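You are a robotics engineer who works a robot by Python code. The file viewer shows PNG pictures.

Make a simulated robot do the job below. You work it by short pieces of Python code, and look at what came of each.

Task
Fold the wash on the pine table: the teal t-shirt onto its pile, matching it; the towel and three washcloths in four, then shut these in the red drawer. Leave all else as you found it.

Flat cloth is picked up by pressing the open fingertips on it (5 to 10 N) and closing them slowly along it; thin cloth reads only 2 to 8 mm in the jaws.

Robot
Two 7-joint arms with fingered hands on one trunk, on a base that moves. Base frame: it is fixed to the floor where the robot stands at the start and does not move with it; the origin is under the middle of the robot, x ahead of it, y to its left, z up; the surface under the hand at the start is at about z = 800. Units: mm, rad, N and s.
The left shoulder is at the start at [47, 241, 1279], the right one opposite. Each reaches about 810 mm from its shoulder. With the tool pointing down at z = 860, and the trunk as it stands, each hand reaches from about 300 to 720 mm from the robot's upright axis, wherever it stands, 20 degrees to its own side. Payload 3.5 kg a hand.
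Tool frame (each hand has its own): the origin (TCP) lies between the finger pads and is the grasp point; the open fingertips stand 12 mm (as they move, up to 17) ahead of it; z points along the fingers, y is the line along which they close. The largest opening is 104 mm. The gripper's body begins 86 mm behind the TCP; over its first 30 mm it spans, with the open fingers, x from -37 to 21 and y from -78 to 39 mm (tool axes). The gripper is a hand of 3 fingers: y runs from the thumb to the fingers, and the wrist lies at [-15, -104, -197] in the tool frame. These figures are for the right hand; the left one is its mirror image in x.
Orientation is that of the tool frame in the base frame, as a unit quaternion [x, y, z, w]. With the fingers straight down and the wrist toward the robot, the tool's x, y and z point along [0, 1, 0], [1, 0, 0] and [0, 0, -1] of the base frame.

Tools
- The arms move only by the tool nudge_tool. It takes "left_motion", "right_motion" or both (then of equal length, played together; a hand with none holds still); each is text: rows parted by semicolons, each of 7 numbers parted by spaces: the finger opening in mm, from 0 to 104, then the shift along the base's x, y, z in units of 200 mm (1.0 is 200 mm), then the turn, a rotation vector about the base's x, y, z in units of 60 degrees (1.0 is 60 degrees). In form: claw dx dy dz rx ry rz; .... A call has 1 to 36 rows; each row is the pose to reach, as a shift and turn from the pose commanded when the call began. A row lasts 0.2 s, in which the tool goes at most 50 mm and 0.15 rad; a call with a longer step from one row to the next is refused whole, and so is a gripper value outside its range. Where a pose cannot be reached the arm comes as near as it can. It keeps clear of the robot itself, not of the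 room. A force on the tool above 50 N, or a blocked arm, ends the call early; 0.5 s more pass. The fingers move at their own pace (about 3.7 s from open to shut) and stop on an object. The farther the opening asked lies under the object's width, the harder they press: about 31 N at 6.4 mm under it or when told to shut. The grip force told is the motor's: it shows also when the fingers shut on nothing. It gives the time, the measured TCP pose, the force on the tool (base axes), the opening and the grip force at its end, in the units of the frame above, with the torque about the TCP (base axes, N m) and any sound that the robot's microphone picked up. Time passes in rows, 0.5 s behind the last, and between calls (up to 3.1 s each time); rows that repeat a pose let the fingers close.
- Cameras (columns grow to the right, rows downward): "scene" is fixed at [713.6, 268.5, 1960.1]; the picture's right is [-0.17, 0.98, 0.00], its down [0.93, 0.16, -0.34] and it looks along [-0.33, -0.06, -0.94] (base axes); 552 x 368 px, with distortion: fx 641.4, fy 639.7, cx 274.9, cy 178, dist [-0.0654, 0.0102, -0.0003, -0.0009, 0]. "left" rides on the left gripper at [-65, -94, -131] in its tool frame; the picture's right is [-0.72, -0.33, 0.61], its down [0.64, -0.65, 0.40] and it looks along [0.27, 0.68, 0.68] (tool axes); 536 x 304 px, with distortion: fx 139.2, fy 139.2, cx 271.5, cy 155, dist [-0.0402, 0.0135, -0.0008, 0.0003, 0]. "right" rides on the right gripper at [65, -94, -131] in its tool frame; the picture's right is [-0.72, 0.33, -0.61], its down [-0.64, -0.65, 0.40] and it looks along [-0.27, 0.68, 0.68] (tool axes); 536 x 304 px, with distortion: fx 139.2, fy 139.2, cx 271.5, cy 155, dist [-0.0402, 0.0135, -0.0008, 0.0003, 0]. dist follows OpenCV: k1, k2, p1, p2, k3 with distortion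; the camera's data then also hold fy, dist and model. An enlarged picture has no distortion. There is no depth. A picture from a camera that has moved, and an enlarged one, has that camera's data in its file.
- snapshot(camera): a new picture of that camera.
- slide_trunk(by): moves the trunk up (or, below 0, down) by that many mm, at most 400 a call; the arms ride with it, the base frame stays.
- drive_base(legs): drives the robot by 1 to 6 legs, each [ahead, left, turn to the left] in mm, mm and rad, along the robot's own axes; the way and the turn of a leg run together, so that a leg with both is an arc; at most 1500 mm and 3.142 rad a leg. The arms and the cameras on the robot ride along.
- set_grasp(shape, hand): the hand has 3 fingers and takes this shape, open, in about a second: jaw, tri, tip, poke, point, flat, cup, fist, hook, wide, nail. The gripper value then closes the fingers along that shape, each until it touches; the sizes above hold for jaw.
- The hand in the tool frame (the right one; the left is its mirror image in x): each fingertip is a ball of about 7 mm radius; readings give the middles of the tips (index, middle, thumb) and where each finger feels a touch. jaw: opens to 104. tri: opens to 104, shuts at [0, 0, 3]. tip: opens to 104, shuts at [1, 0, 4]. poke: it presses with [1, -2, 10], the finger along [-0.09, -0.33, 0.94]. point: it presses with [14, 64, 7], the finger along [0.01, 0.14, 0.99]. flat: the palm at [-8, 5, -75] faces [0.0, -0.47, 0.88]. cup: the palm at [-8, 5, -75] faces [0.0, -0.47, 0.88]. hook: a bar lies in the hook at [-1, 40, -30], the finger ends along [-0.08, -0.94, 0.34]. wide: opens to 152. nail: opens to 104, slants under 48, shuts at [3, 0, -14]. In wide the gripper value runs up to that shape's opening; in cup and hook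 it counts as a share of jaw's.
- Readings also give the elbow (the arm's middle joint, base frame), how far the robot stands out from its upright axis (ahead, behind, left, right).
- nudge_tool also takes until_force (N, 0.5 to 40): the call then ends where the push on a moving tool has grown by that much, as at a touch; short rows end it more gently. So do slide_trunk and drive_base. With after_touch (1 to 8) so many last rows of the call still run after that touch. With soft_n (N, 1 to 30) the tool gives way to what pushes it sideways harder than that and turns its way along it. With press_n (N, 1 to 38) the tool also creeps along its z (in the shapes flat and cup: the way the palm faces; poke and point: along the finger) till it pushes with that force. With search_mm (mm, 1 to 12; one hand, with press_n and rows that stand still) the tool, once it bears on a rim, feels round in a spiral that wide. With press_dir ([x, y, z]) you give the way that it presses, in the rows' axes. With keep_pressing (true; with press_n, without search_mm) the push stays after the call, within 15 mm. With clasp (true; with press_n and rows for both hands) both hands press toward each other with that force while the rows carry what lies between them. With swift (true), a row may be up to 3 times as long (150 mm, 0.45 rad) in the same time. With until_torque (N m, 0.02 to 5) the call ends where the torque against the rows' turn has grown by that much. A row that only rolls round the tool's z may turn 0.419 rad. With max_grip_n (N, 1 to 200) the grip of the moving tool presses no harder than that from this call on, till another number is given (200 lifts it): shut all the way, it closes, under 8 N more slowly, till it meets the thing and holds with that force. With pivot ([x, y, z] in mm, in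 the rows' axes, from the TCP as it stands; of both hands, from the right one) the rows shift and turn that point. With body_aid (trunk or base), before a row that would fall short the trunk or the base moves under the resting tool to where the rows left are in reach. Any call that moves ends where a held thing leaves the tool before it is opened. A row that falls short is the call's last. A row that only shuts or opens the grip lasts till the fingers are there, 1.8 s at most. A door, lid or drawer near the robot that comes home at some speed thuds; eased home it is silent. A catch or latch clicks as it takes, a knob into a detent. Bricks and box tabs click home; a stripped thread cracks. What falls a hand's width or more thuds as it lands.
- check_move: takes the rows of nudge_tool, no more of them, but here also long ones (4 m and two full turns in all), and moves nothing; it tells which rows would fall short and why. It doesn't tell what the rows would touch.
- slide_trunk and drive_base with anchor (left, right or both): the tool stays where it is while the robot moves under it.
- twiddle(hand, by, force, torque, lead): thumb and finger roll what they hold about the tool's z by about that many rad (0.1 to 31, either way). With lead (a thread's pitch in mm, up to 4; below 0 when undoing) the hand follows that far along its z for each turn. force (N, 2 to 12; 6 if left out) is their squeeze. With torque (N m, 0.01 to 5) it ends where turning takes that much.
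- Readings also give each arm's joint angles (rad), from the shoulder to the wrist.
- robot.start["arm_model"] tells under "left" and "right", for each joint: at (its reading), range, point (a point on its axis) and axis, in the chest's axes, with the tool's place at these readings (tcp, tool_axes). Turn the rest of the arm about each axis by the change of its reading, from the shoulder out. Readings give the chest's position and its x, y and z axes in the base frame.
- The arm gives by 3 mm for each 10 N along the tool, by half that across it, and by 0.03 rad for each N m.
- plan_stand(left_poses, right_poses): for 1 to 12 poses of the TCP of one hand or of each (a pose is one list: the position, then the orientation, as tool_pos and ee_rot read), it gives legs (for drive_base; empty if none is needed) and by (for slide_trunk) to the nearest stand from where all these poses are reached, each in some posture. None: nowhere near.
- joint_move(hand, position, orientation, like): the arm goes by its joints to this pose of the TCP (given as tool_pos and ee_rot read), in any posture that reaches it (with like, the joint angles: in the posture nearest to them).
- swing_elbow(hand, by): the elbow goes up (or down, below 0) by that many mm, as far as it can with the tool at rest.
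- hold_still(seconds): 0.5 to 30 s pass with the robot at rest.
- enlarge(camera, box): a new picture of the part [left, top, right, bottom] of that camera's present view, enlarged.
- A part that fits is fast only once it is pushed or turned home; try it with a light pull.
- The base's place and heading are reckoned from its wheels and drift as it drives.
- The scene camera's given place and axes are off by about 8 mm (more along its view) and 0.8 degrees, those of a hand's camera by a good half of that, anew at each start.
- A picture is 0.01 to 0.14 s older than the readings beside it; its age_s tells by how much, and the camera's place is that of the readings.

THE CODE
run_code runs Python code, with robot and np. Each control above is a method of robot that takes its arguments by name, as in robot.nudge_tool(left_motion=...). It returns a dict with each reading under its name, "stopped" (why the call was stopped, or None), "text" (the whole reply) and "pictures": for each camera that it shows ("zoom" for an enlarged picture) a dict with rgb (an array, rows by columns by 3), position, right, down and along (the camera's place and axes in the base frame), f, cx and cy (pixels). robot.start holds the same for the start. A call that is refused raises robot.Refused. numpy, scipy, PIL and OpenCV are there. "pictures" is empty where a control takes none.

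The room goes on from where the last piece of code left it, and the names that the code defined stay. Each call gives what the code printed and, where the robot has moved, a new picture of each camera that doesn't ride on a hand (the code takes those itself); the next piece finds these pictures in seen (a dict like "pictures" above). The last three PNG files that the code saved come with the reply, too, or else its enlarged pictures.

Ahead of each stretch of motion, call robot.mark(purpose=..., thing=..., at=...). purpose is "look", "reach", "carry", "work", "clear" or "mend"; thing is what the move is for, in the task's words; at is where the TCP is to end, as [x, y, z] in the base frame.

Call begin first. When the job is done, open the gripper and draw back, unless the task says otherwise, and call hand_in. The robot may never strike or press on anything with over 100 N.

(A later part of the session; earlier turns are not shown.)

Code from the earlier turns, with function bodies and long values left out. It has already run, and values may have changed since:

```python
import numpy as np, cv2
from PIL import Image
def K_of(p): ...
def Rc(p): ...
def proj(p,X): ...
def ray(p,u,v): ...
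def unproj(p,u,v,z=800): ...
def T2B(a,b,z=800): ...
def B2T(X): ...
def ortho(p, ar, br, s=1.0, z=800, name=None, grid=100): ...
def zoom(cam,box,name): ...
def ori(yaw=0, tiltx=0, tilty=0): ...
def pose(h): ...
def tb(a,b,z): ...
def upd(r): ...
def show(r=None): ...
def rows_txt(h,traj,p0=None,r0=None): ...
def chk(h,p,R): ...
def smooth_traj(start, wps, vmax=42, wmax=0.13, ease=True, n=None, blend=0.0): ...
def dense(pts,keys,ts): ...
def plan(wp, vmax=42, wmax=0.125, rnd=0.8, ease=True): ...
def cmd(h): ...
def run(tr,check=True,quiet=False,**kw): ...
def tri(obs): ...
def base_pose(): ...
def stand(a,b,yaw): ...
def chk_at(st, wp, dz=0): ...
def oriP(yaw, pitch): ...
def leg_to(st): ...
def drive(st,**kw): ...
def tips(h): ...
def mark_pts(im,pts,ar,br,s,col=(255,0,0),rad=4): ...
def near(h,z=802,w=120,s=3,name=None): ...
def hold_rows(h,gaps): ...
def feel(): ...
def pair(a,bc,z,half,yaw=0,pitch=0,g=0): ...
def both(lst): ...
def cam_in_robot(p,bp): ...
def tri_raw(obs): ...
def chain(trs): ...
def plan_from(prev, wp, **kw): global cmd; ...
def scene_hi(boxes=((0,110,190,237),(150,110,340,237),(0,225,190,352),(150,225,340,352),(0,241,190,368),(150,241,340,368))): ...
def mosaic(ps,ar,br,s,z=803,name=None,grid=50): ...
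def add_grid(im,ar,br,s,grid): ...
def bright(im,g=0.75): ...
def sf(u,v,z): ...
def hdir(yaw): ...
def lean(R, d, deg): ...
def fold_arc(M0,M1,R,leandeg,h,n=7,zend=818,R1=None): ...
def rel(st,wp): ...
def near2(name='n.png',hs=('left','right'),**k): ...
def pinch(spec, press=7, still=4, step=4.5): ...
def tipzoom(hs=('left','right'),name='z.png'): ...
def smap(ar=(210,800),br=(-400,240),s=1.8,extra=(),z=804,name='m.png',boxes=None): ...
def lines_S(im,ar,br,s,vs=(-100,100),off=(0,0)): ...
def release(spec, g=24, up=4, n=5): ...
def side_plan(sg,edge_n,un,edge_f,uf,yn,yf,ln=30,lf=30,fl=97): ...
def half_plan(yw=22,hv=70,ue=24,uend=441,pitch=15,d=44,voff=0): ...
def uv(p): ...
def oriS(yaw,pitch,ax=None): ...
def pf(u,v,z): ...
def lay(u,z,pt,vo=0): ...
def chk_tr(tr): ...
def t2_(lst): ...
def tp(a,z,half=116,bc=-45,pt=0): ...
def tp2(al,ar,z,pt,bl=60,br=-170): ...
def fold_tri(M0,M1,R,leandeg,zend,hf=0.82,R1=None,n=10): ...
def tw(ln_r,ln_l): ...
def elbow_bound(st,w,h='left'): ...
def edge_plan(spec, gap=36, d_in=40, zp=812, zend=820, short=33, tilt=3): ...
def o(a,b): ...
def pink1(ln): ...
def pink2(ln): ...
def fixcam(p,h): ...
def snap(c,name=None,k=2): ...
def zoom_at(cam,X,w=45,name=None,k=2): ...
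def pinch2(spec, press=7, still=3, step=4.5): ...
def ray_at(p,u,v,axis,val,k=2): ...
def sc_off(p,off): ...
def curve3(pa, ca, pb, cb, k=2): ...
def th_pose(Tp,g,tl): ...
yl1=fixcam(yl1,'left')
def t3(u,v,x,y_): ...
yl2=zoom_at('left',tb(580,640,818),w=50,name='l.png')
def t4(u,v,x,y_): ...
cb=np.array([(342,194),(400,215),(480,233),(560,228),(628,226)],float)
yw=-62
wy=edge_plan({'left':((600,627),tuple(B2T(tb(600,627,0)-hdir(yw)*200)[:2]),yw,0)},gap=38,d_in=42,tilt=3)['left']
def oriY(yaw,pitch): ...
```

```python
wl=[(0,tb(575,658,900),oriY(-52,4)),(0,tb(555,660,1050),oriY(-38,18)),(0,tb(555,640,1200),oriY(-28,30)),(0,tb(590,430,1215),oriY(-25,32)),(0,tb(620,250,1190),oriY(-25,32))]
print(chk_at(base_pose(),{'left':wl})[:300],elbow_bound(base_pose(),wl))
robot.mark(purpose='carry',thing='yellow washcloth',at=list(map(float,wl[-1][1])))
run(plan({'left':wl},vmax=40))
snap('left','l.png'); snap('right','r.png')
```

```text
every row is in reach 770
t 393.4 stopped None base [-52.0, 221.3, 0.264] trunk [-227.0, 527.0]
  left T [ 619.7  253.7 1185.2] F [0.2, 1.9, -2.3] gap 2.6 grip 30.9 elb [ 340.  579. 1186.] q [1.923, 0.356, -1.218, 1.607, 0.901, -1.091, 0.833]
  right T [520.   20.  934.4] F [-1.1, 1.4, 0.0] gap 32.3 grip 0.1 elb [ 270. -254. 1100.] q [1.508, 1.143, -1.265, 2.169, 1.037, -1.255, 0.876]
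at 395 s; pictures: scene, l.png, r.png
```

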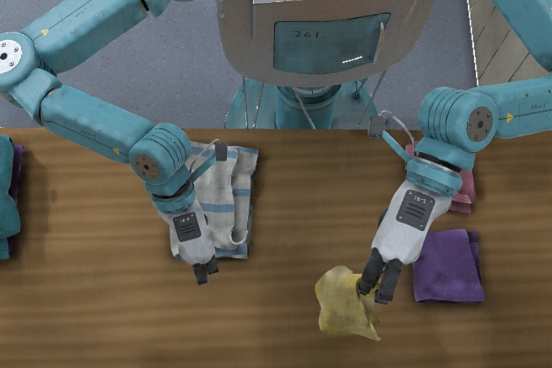

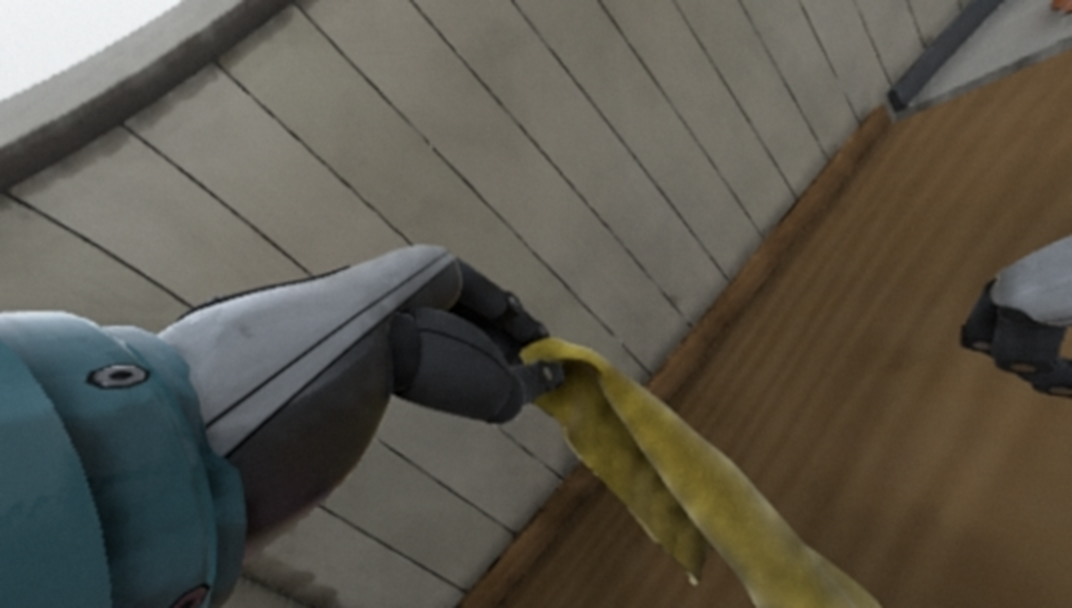

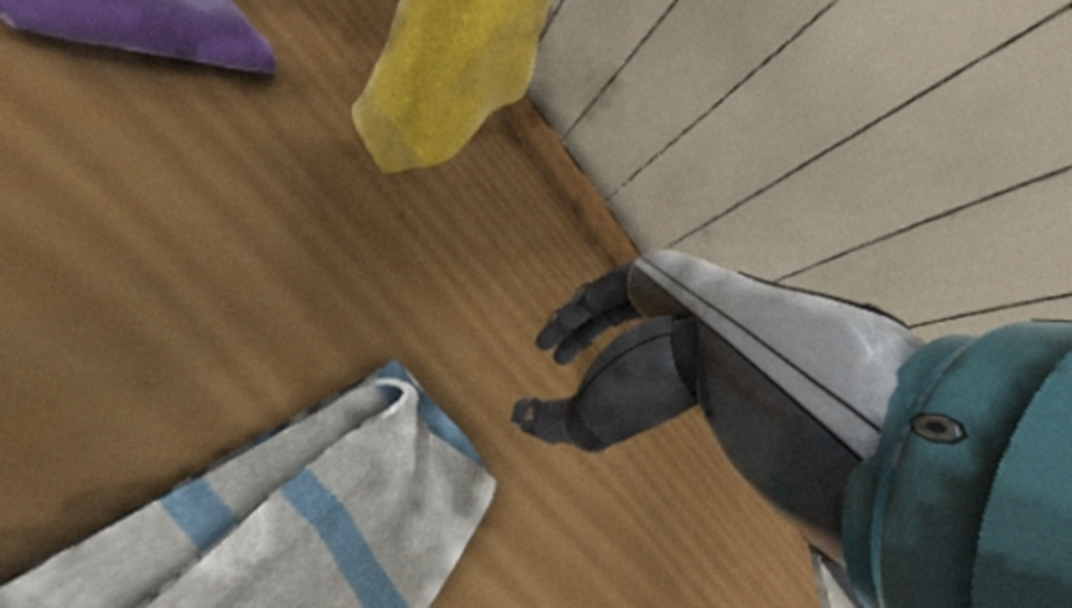

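```python
zs=zoom_at('scene',tb(620,240,1020),w=70,name='s.png')
zr=robot.enlarge(camera='right',box=[140,0,320,102])['pictures']['zoom']; zr=fixcam(zr,'right')
Image.fromarray(bright(zr['rgb'])).resize((1072,612),Image.LANCZOS).save('r.png')
zl=robot.enlarge(camera='left',box=[230,160,484,304])['pictures']['zoom']; zl=fixcam(zl,'left')
Image.fromarray(bright(zl['rgb'])).resize((1072,612),Image.LANCZOS).save('l.png')
print(zr['rgb'].shape,zl['rgb'].shape,B2T(zr['position']),B2T(zl['position']))
```

```text
(306, 536, 3) (306, 536, 3) [ 413.6625114    62.58993526 1065.19539031] [ 457.92514234  253.12257577 1248.14380518]
at 400 s; pictures: s.png, r.png, l.png
```

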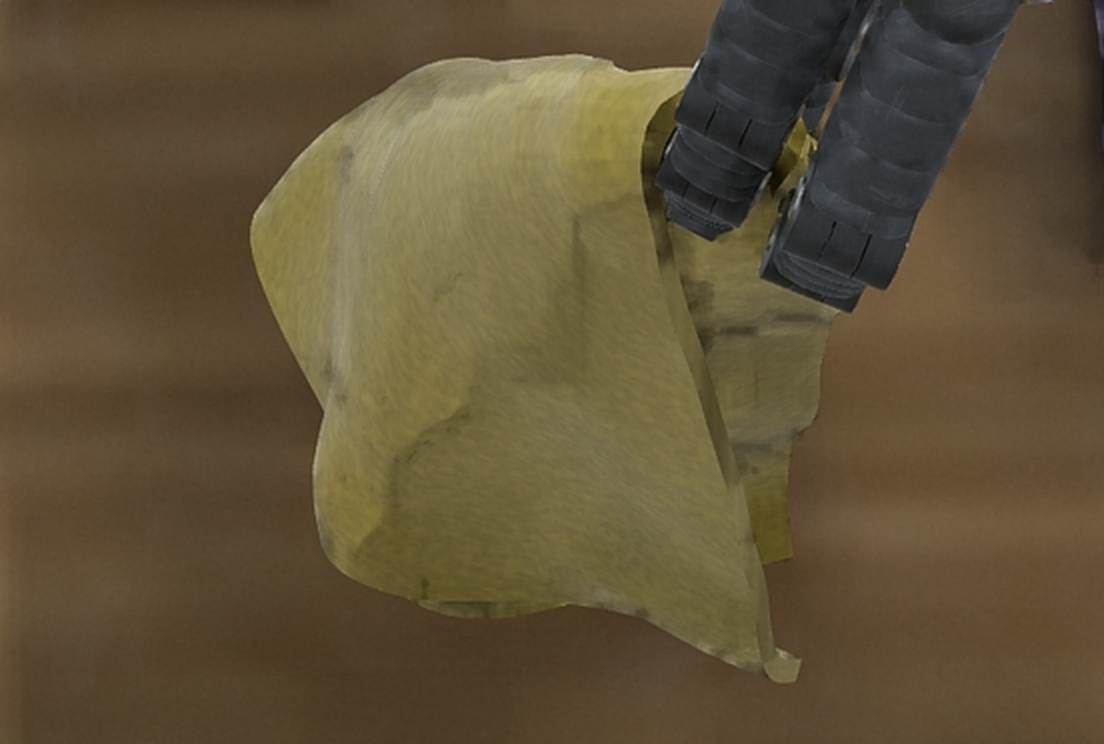

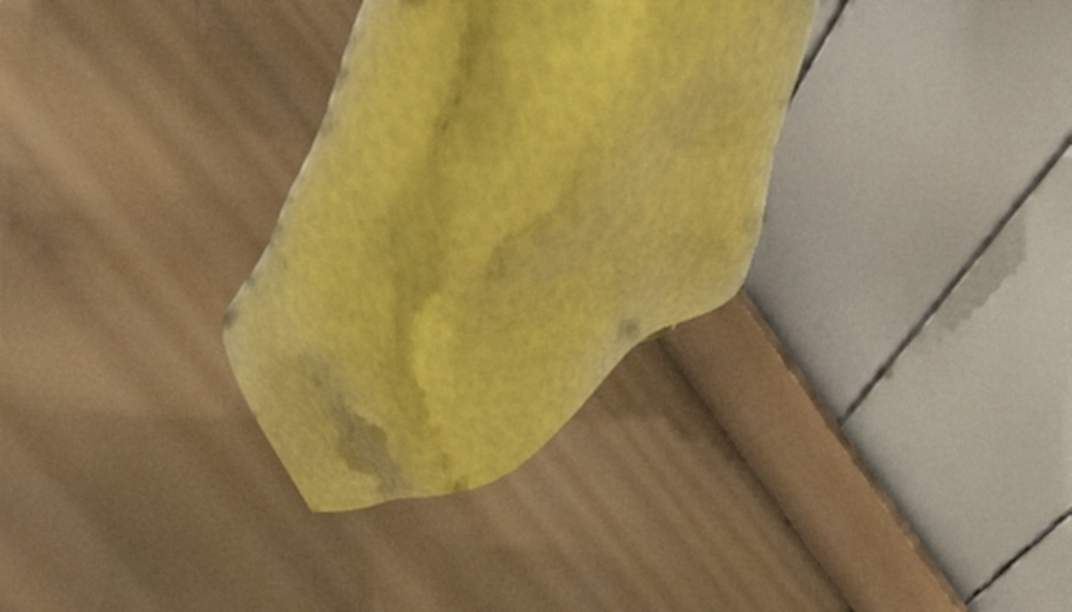

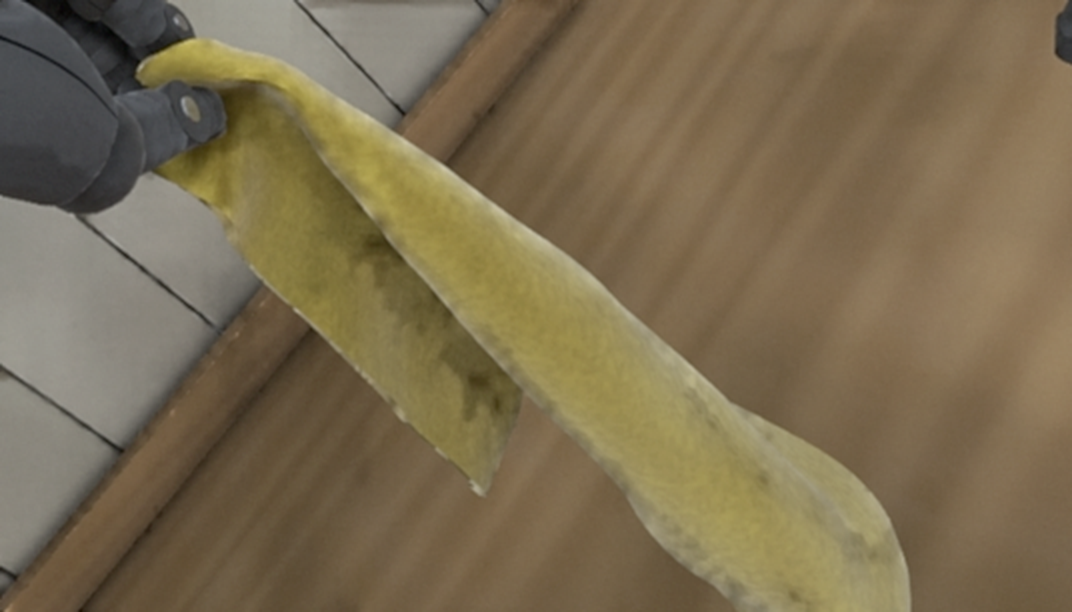

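```python
zs2=sc_off(zs,(12,-2))
print('B?',t2_([(zl,482,495),(zs2,790,557)]),t2_([(zl,482,495),(zs2,795,665)]))
print('D',t2_([(zr,314,511),(zs2,252,225)]))
for z in (930,950,970): print(z,np.round(B2T(unproj(zs2,790/2,675/2,z))))
# poses for a hand-over
def oriR(az,el):
    # right hand: tool z points toward azimuth az (deg, + left) and el below the horizontal; y stays level, thumb on the robot's side
    return lean(ori(az-90),-hdir(az),90-el)
bp=base_pose()
for yw in (-70,-85,-100):
    print(yw,chk_at(bp,{'left':[(0,tb(600,290,1185),oriY(yw,30))]})[:200])
for az,el in ((90,15),(90,30),(70,15),(110,20),(120,20)):
    print(az,el,chk_at(bp,{'right':[(50,tb(590,100,960),oriR(az,el)),(50,tb(600,190,955),oriR(az,el))]})[:200])
```

```text
B? (array([657.5, 291.9, 944.9]), [0.0, 0.0]) (array([675.9, 295.7, 917. ]), [0.3, 0.3])
D (array([571.8, 201.1, 879.5]), [14.5, 14.5])
930 [679. 293. 930.]
950 [681. 290. 950.]
970 [682. 287. 970.]
-70 every row is in reach
-85 every row is in reach
-100 left hand would fall short: row 1 (row 1: the arm is stretched; short by 5.0 mm and 0.175 rad; no clear posture reaches the last pose from here; it does with the base 100.0 mm ahead and 0.0 to the lef
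90 15 every row is in reach
90 30 every row is in reach
70 15 every row is in reach
110 20 every row is in reach
120 20 every row is in reach
at 405 s; pictures: scene
```

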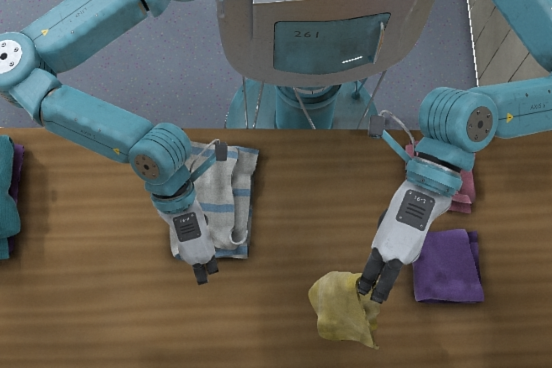

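```python
wl=[(0,tb(605,140,1175),oriY(-55,30)),(0,tb(585,50,1135),oriY(-77,30)),(0,tb(575,50,1085),oriY(-77,30)),(0,tb(520,175,965),oriY(-75,28)),(0,tb(468,295,858),oriY(-70,25)),(0,tb(452,330,838),oriY(-68,25))]
wr=[(35,tb(520,-90,935),ori(15)),(35,tb(530,-150,935),ori(20)),(35,tb(540,-150,935),ori(20)),(35,tb(560,-140,935),ori(22)),(35,tb(600,-60,935),ori(26)),(35,tb(615,-10,935),ori(30))]
tr=plan({'left':wl,'right':wr},vmax=30)
print(len(tr['left']))
robot.mark(purpose='work',thing='yellow washcloth',at=list(map(float,wl[-1][1])))
run(tr)
smap(ar=(400,720),br=(-60,420),s=2.2,name='m.png',boxes=((200,200,390,327),(280,200,470,327),(200,241,390,368),(280,241,470,368)),z=806)
snap('right','r.png')
```

```text
24
t 410.8 stopped None base [-52.0, 221.3, 0.264] trunk [-227.0, 527.0]
  left T [451.3 330.2 837.7] F [1.7, 0.8, -1.2] gap 0.0 grip 31.1 elb [ 225.  711. 1034.] q [1.276, 0.913, -1.501, 1.948, 1.723, -0.367, -0.621]
  right T [615.  -10.  935.2] F [-0.3, 1.0, -0.1] gap 32.3 grip 0.0 elb [ 302. -230. 1098.] q [1.546, 1.012, -1.258, 1.644, 1.351, -1.072, 0.19]
at 411 s; pictures: scene, m.png, r.png
```

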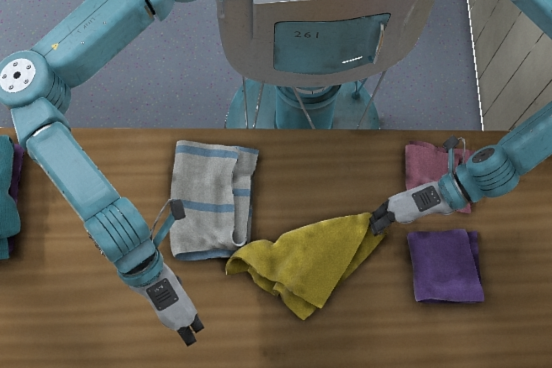

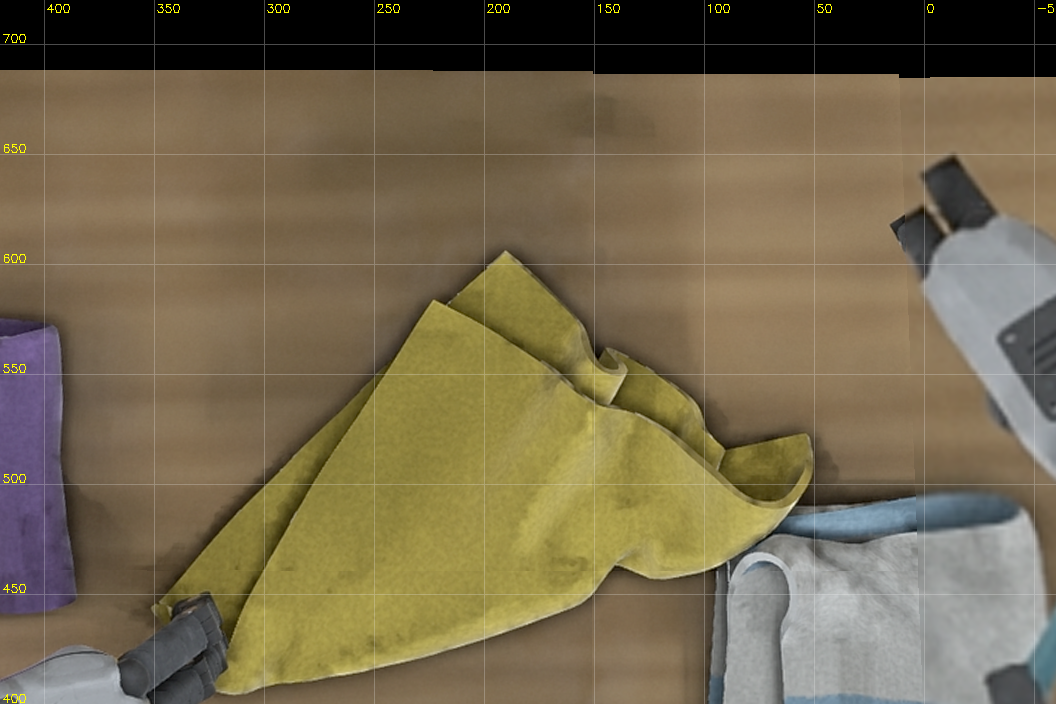

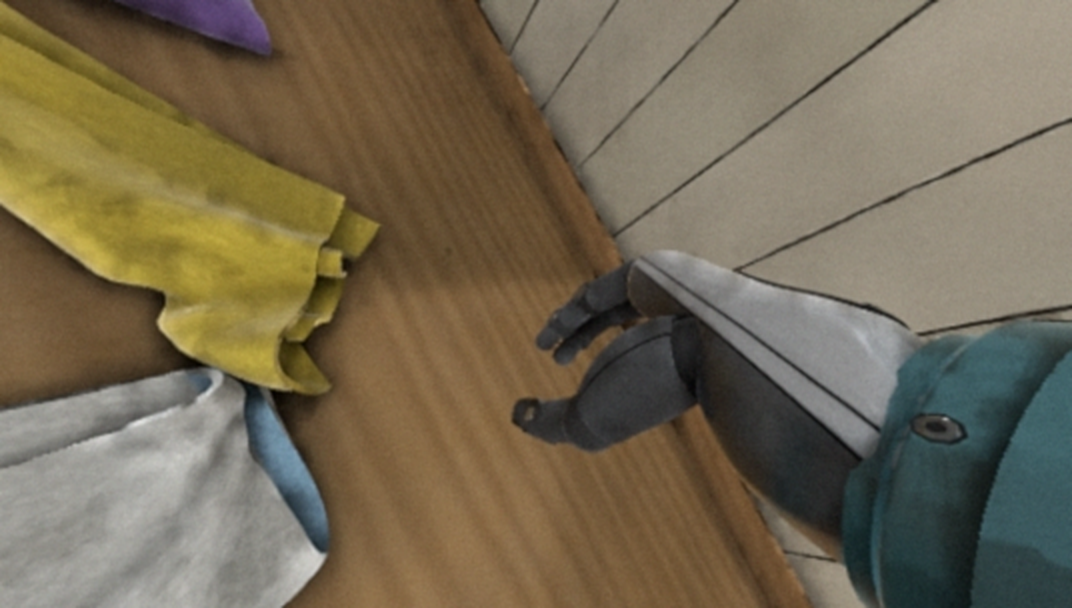

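```python
yw=58
E=(578,231)
wa=edge_plan({'right':(E,tuple(B2T(tb(*E,0)-hdir(yw)*200)[:2]),yw,0)},gap=38,d_in=42,tilt=3)['right']
print(chk_at(base_pose(),{'right':wa[:3]}))
robot.mark(purpose='reach',thing='yellow washcloth',at=list(map(float,wa[2][1])))
run(plan({'right':[(38,tb(590,160,900),ori(48)),(38,wa[0][1]-[0,0,8],wa[0][2])]},vmax=38))
near2('n.png',hs=('right',),z=809)
tipzoom()
```

```text
every row is in reach
t 413.0 stopped None base [-52.0, 221.3, 0.264] trunk [-227.0, 527.0]
  left T [451.4 329.7 838.1] F [1.8, 0.8, -1.2] gap 0.0 grip 30.6 elb [ 225.  711. 1034.] q [1.281, 0.913, -1.501, 1.95, 1.719, -0.368, -0.614]
  right T [569.3 217.8 858.2] F [-0.6, 0.6, -0.6] gap 35.3 grip 0.1 elb [ 378. -105. 1059.] q [1.494, 0.515, -1.398, 1.546, 1.278, -1.005, 0.096]
at 413 s; pictures: scene, n.png, z.png
```

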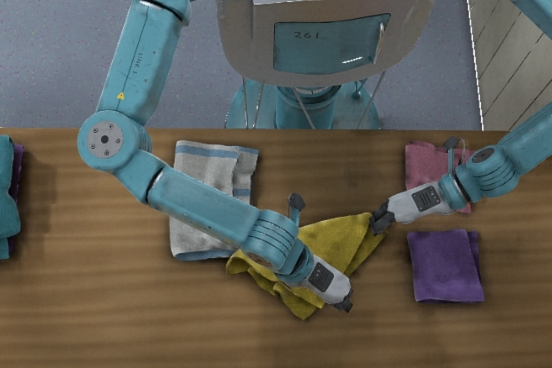

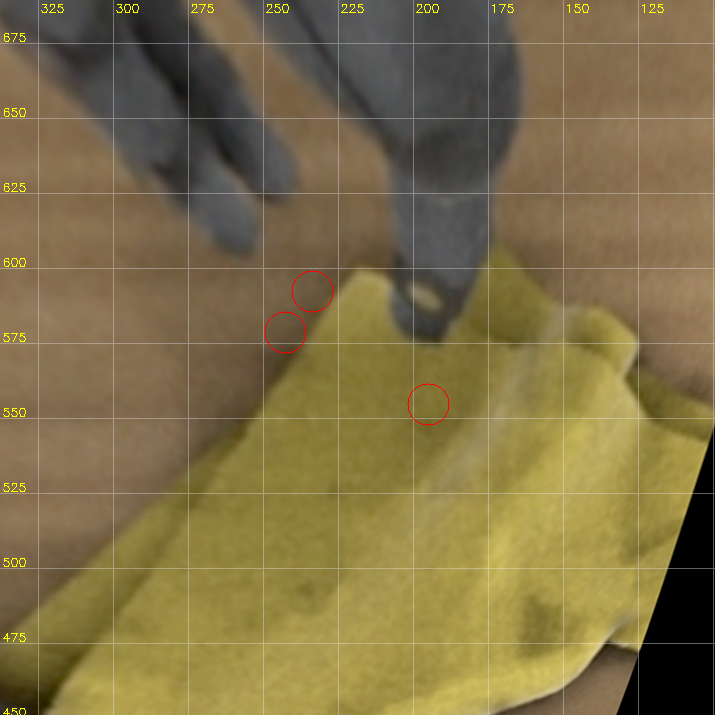

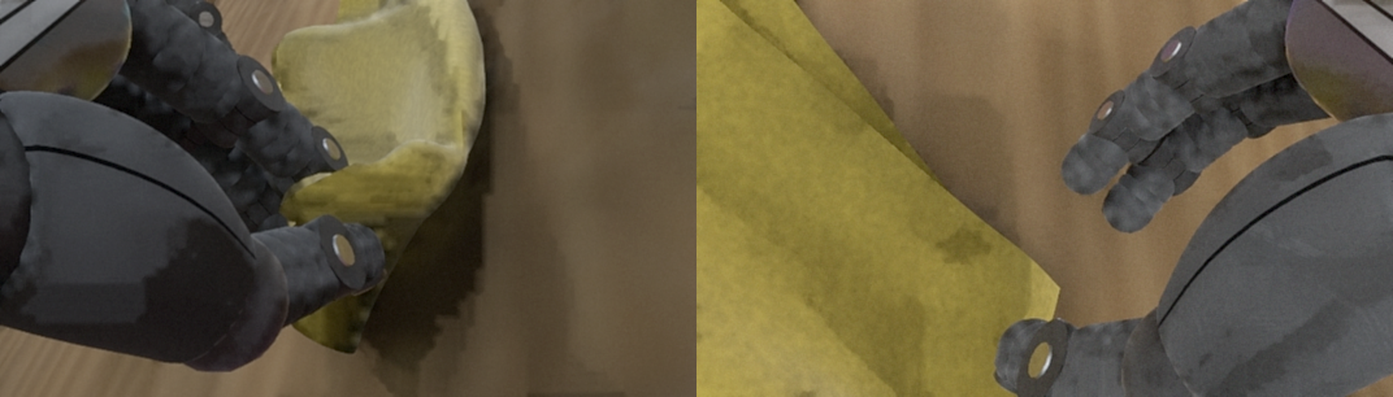

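```python
wa=edge_plan({'right':((578,233),tuple(B2T(tb(578,233,0)-hdir(yw)*200)[:2]),yw,0)},gap=38,d_in=42,tilt=4)['right']
run(plan({'right':[(38,wa[1][1]+[0,0,10],wa[1][2])]},vmax=22),quiet=True)
pinch({'right':(38,wa[2][1]-wa[1][1])},press=7,still=3)
p,R=pose('right')
run(plan({'right':[(0,p+tb(-18,-22,60),R)]},vmax=22))
tipzoom()
zs=zoom_at('scene',tb(520,230,830),w=110,name='s.png')
```

```text
t 417.2 stopped None base [-52.0, 221.3, 0.264] trunk [-227.0, 527.0]
  left T [451.  330.  838.2] F [1.8, 0.4, -1.1] gap 0.0 grip 31.3 elb [ 225.  711. 1034.] q [1.281, 0.913, -1.501, 1.95, 1.719, -0.368, -0.614]
  right T [559.1 204.8 813.7] F [-2.2, 4.8, 7.0] gap 6.6 grip 31.7 elb [ 369. -113. 1037.] q [1.41, 0.541, -1.421, 1.553, 1.222, -0.951, 0.082]
    right [[6.3, 11.9, 4.1], [-12.1, 7.2, 1.9], [0.4, -1.5, -0.6]] [-0.08, -0.16, -0.06]
t 418.7 stopped None base [-52.0, 221.3, 0.264] trunk [-227.0, 527.0]
  left T [451.3 329.7 838.1] F [1.4, 0.5, -1.3] gap 0.0 grip 30.7 elb [ 225.  711. 1034.] q [1.281, 0.913, -1.501, 1.95, 1.719, -0.368, -0.614]
  right T [540.9 179.8 869.9] F [-1.3, 1.7, 0.1] gap 4.3 grip 31.0 elb [ 362. -144. 1062.] q [1.482, 0.654, -1.363, 1.731, 1.278, -1.068, 0.136]
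at 419 s; pictures: scene, z.png, s.png
```

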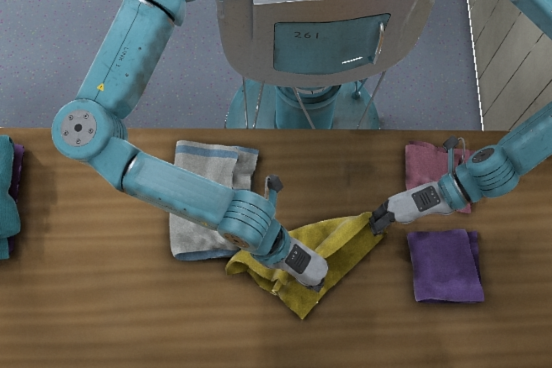

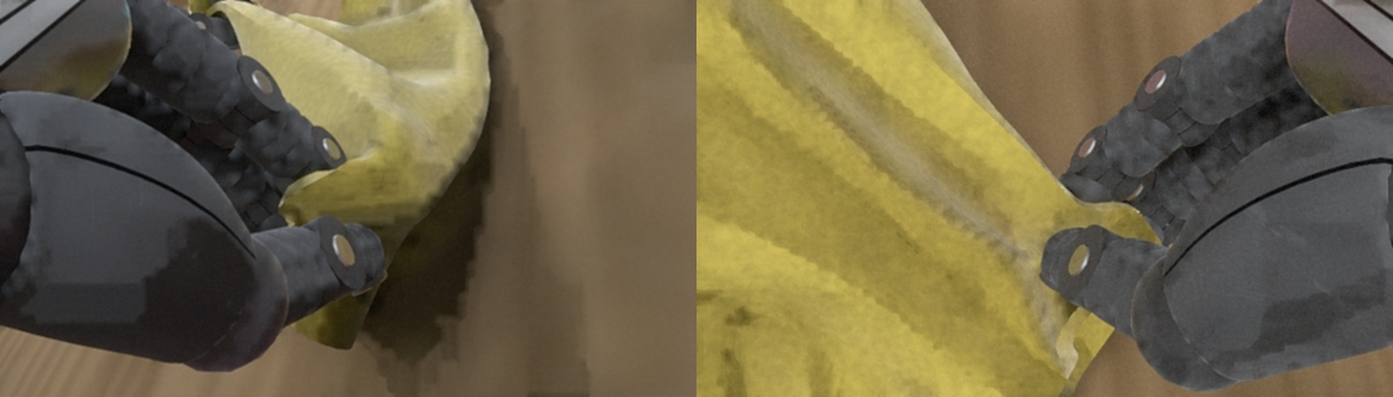

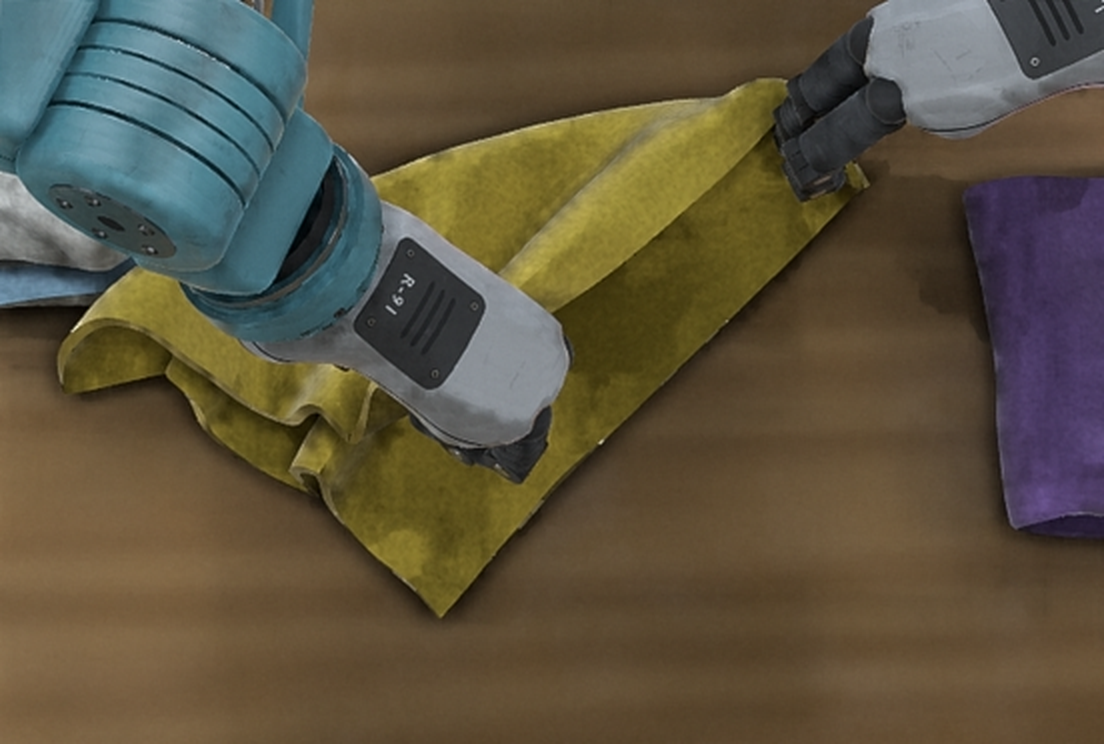

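```python
wl=[(0,tb(490,322,925),oriY(-48,18)),(0,tb(545,315,1020),oriY(-22,12)),(0,tb(560,312,1085),oriY(-10,10))]
wr=[(0,tb(548,150,940),oriY(42,3)),(0,tb(558,125,1025),oriY(20,8)),(0,tb(560,117,1085),oriY(10,10))]
robot.mark(purpose='work',thing='yellow washcloth',at=list(map(float,wl[-1][1])))
run(plan({'left':wl,'right':wr},vmax=28))
Image.fromarray(bright(np.hstack([snap('left')['rgb'],snap('right')['rgb']]))).resize((1608,456),Image.LANCZOS).save('l.png')
zs=zoom_at('scene',tb(560,215,950),w=110,name='s.png')
tipzoom()
```

```text
t 421.5 stopped None base [-52.0, 221.3, 0.264] trunk [-227.0, 527.0]
  left T [ 560.2  311.9 1085.1] F [0.0, 0.7, -0.8] gap 0.0 grip 30.9 elb [ 335.  597. 1166.] q [1.859, 0.422, -1.251, 1.789, 1.0, -1.506, 1.047]
  right T [ 559.9  117.  1084.9] F [-0.8, 1.7, -0.7] gap 3.6 grip 30.8 elb [ 354. -169. 1153.] q [1.813, 0.747, -1.169, 2.004, 1.042, -1.583, 1.056]
at 425 s; pictures: scene, l.png, s.png, z.png
```

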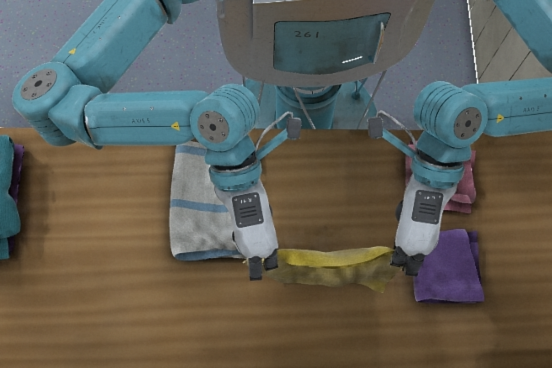

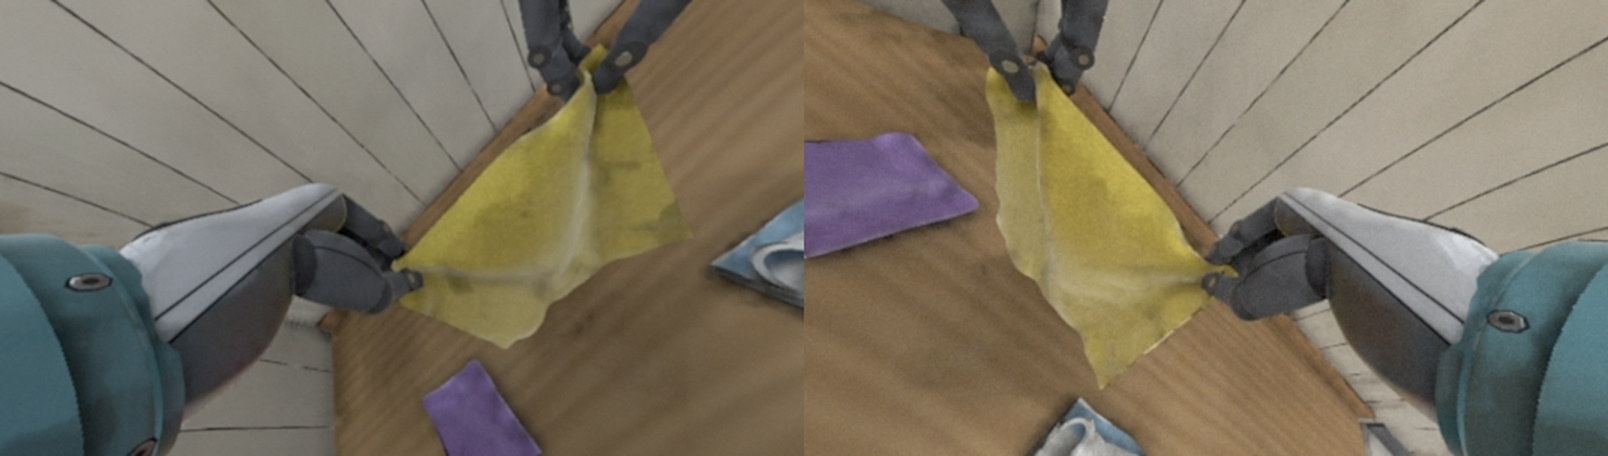

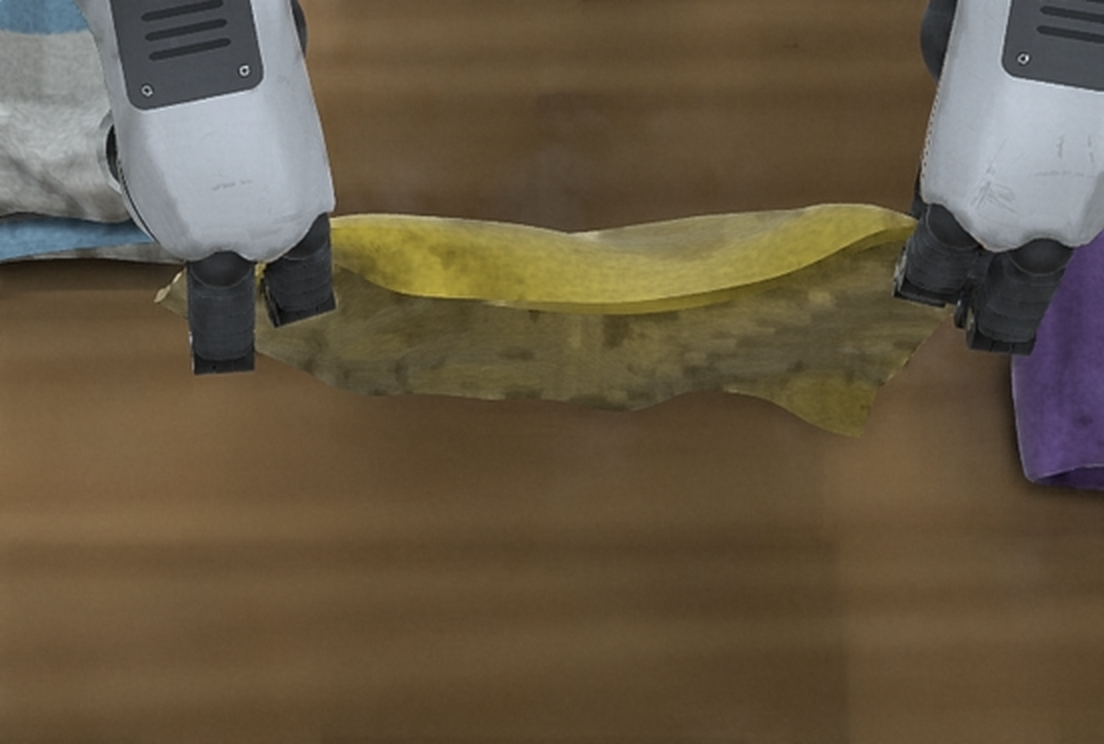

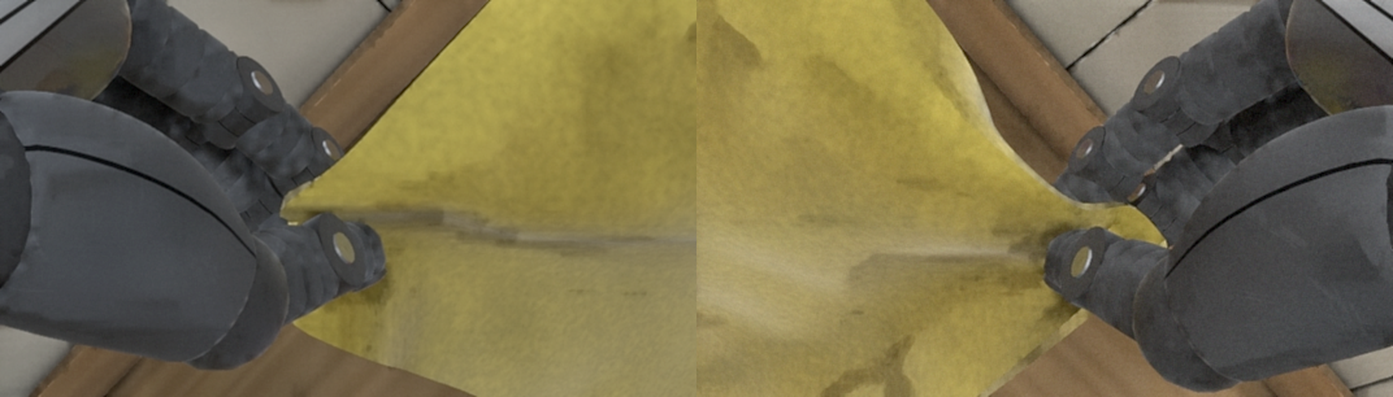

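```python
pl=snap('left'); pr=snap('right')
Image.fromarray(bright(np.hstack([pl['rgb'][:,200:],pr['rgb'][:,:336]]))).resize((1344,608),Image.LANCZOS).save('l.png')
for (u,v),(x,y_) in [((690,237),(298,388)),((507,348),(208,262))]:
    print(tri([(pl,u/1.5-.17,v/1.5-.17),(pr,x/1.5-.17,y_/1.5-.17)]))
```

```text
(array([519.5,  77.1, 846.3]), [0.9, 0.9])
(array([660.2, 382.8, 550.8]), [4.9, 4.9])
at 425 s; pictures: l.png
```

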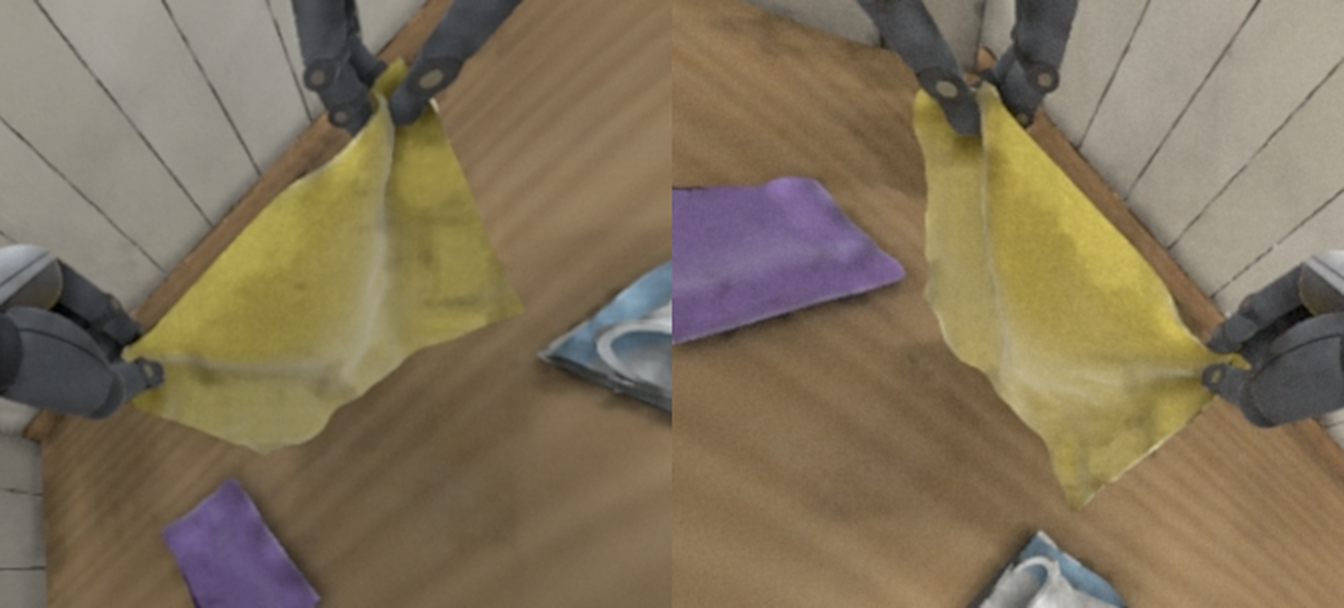

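```python
path=[(520,1078),(522,1056),(555,1036),(610,990),(660,945),(692,915)]
def lay_wp(path,bl,br,pit):
    return {'left':[(0,tb(a,bl,z),oriY(-10,q)) for (a,z),q in zip(path,pit)],'right':[(0,tb(a,br,z),oriY(10,q)) for (a,z),q in zip(path,pit)]}
wp=lay_wp(path,352,136,[10,10,10,8,6,5])
tr=plan(wp,vmax=24)
robot.mark(purpose='work',thing='yellow washcloth',at=list(map(float,wp['left'][-1][1])))
run(tr)
Image.fromarray(bright(np.hstack([snap('left')['rgb'][:,200:],snap('right')['rgb'][:,:336]]))).resize((1344,608),Image.LANCZOS).save('l.png')
smap(ar=(450,700),br=(40,440),s=2.6,name='m.png',boxes=((240,241,430,368),),z=804)
```

```text
t 428.6 stopped None base [-52.0, 221.3, 0.264] trunk [-227.0, 527.0]
  left T [691.1 351.4 915.2] F [0.4, -2.6, -0.1] gap 0.0 grip 30.9 elb [ 350.  553. 1088.] q [1.609, 0.269, -1.37, 1.114, 0.941, -1.038, 0.665]
  right T [691.2 138.3 915.2] F [-1.8, 4.2, 0.4] gap 3.6 grip 30.7 elb [ 384. -103. 1083.] q [1.574, 0.508, -1.351, 1.374, 0.853, -1.129, 0.85]
at 429 s; pictures: scene, l.png, m.png
```

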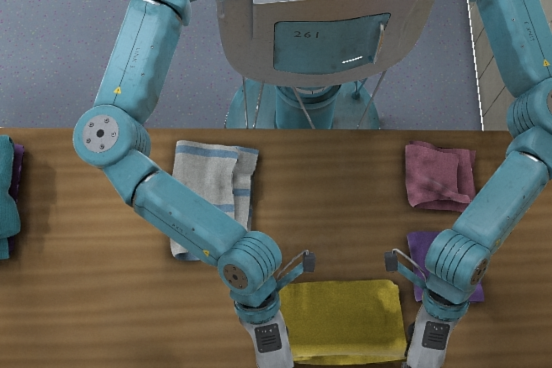

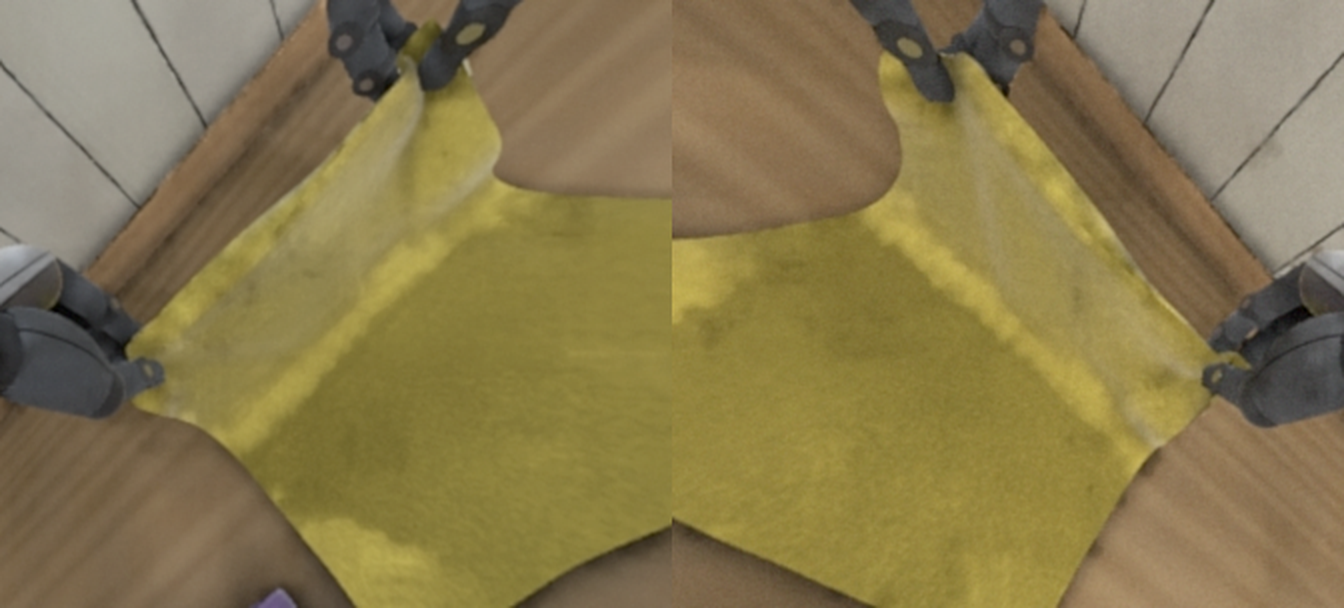

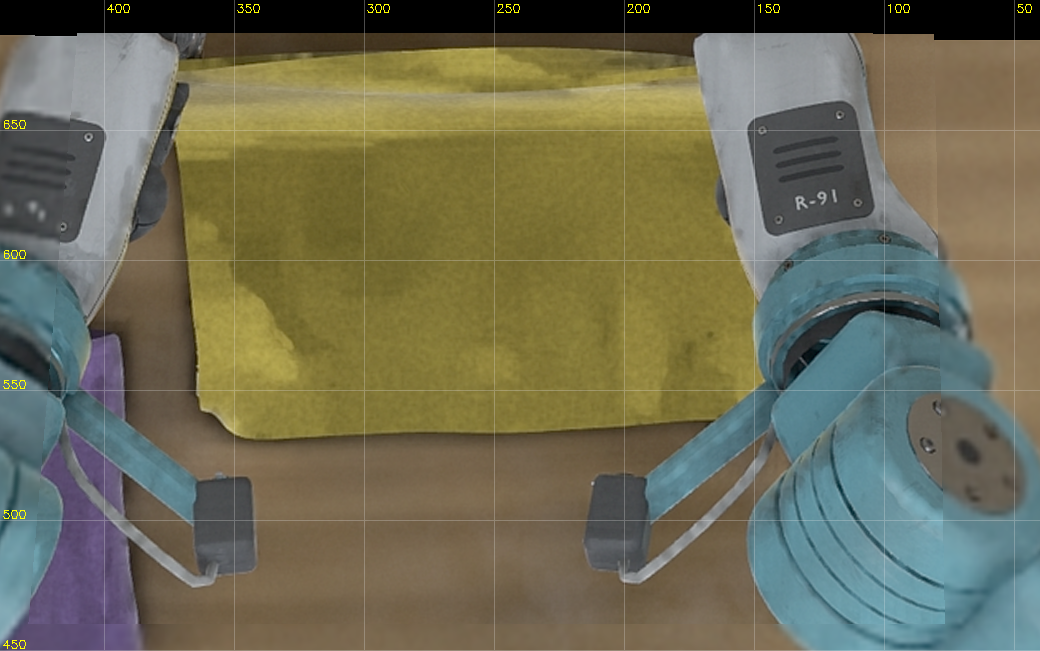

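```python
zs=zoom_at('scene',tb(545,345,805),w=46,name='s.png')
ims=[ortho(snap(h),(500,720),br,3,z=803,grid=25) for h,br in (('left',(240,420)),('right',(70,250)))]
Image.fromarray(bright(np.hstack(ims))).save('n.png')
```

```text
at 429 s; pictures: s.png, n.png
```

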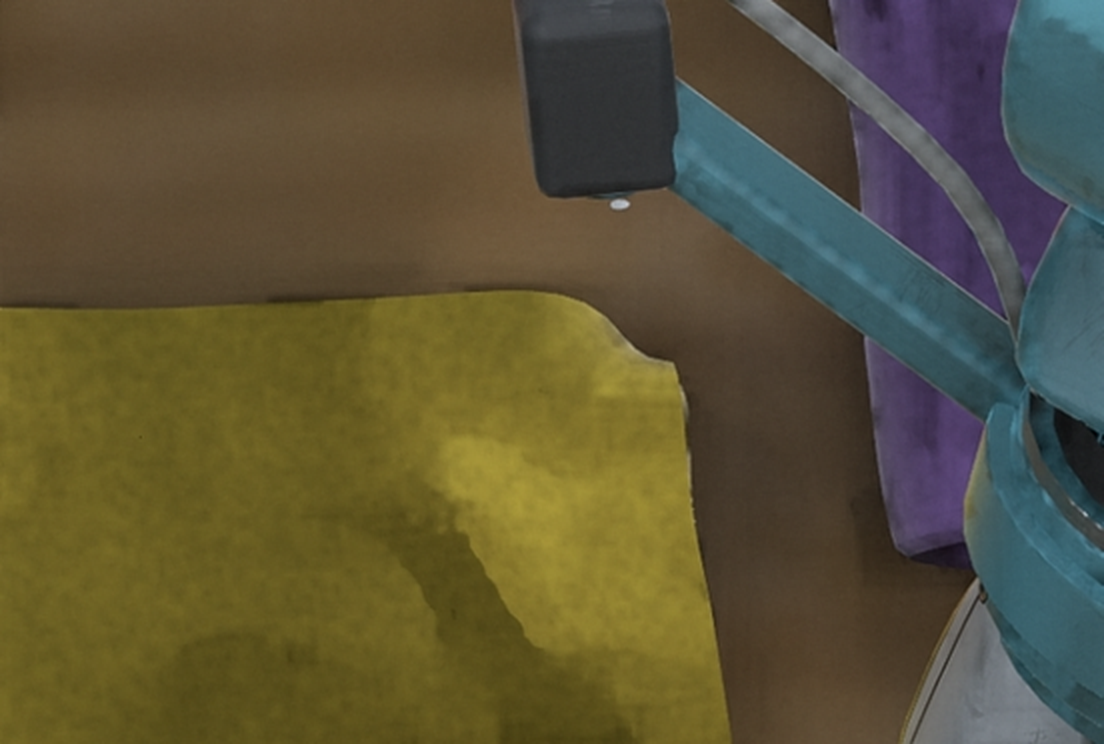

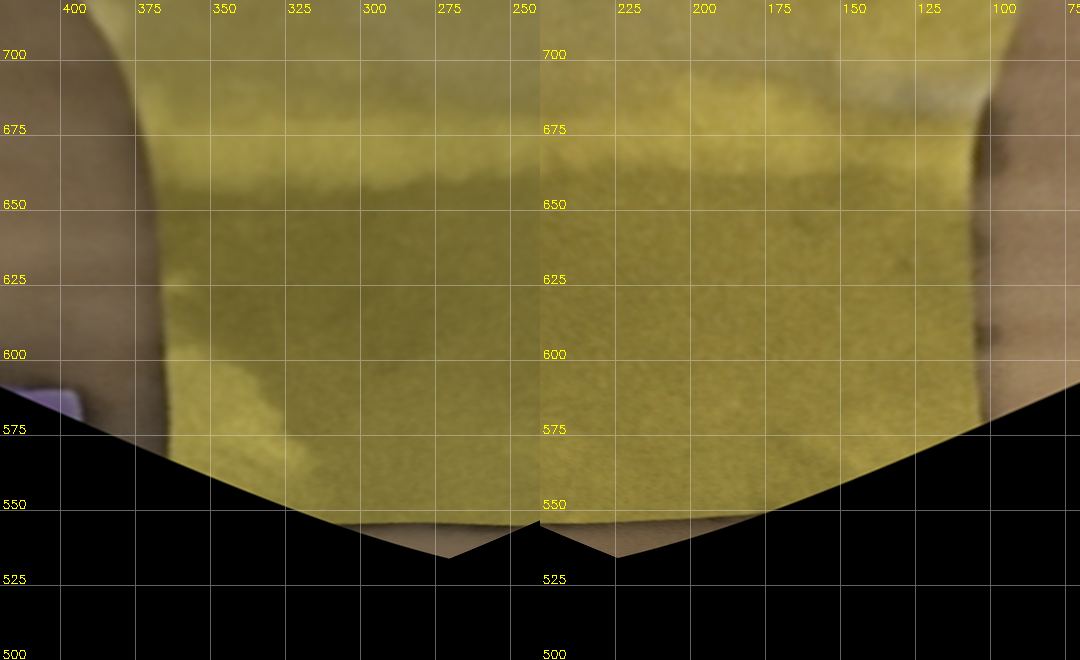

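```python
path=[(672,905),(640,880),(606,850),(577,821)]
wp={'left':[(0,tb(a-2*k/3,351+5*(k+1)/4,z),oriY(-10,q)) for k,((a,z),q) in enumerate(zip(path,[8,12,17,20]))],
    'right':[(0,tb(a+4*k/3,140+6*(k+1)/4,z),oriY(10,q)) for k,((a,z),q) in enumerate(zip(path,[8,12,17,20]))]}
robot.mark(purpose='work',thing='yellow washcloth',at=list(map(float,wp['left'][-1][1])))
run(plan(wp,vmax=24))
near2('n.png',z=806)
smap(ar=(450,700),br=(40,440),s=2.6,name='m.png',boxes=((240,241,430,368),),z=806)
```

```text
t 430.8 stopped None base [-51.9, 221.3, 0.264] trunk [-227.0, 527.0]
  left T [575.7 356.3 821.3] F [1.1, -1.1, -0.8] gap 0.0 grip 30.8 elb [ 278.  642. 1001.] q [1.243, 0.604, -1.454, 1.845, 0.18, -1.037, 1.267]
  right T [582.2 144.5 820.7] F [-0.7, 3.4, 1.1] gap 3.6 grip 31.0 elb [ 329. -161. 1006.] q [1.227, 0.71, -1.463, 1.948, 0.129, -1.171, 1.393]
at 431 s; pictures: scene, n.png, m.png
```

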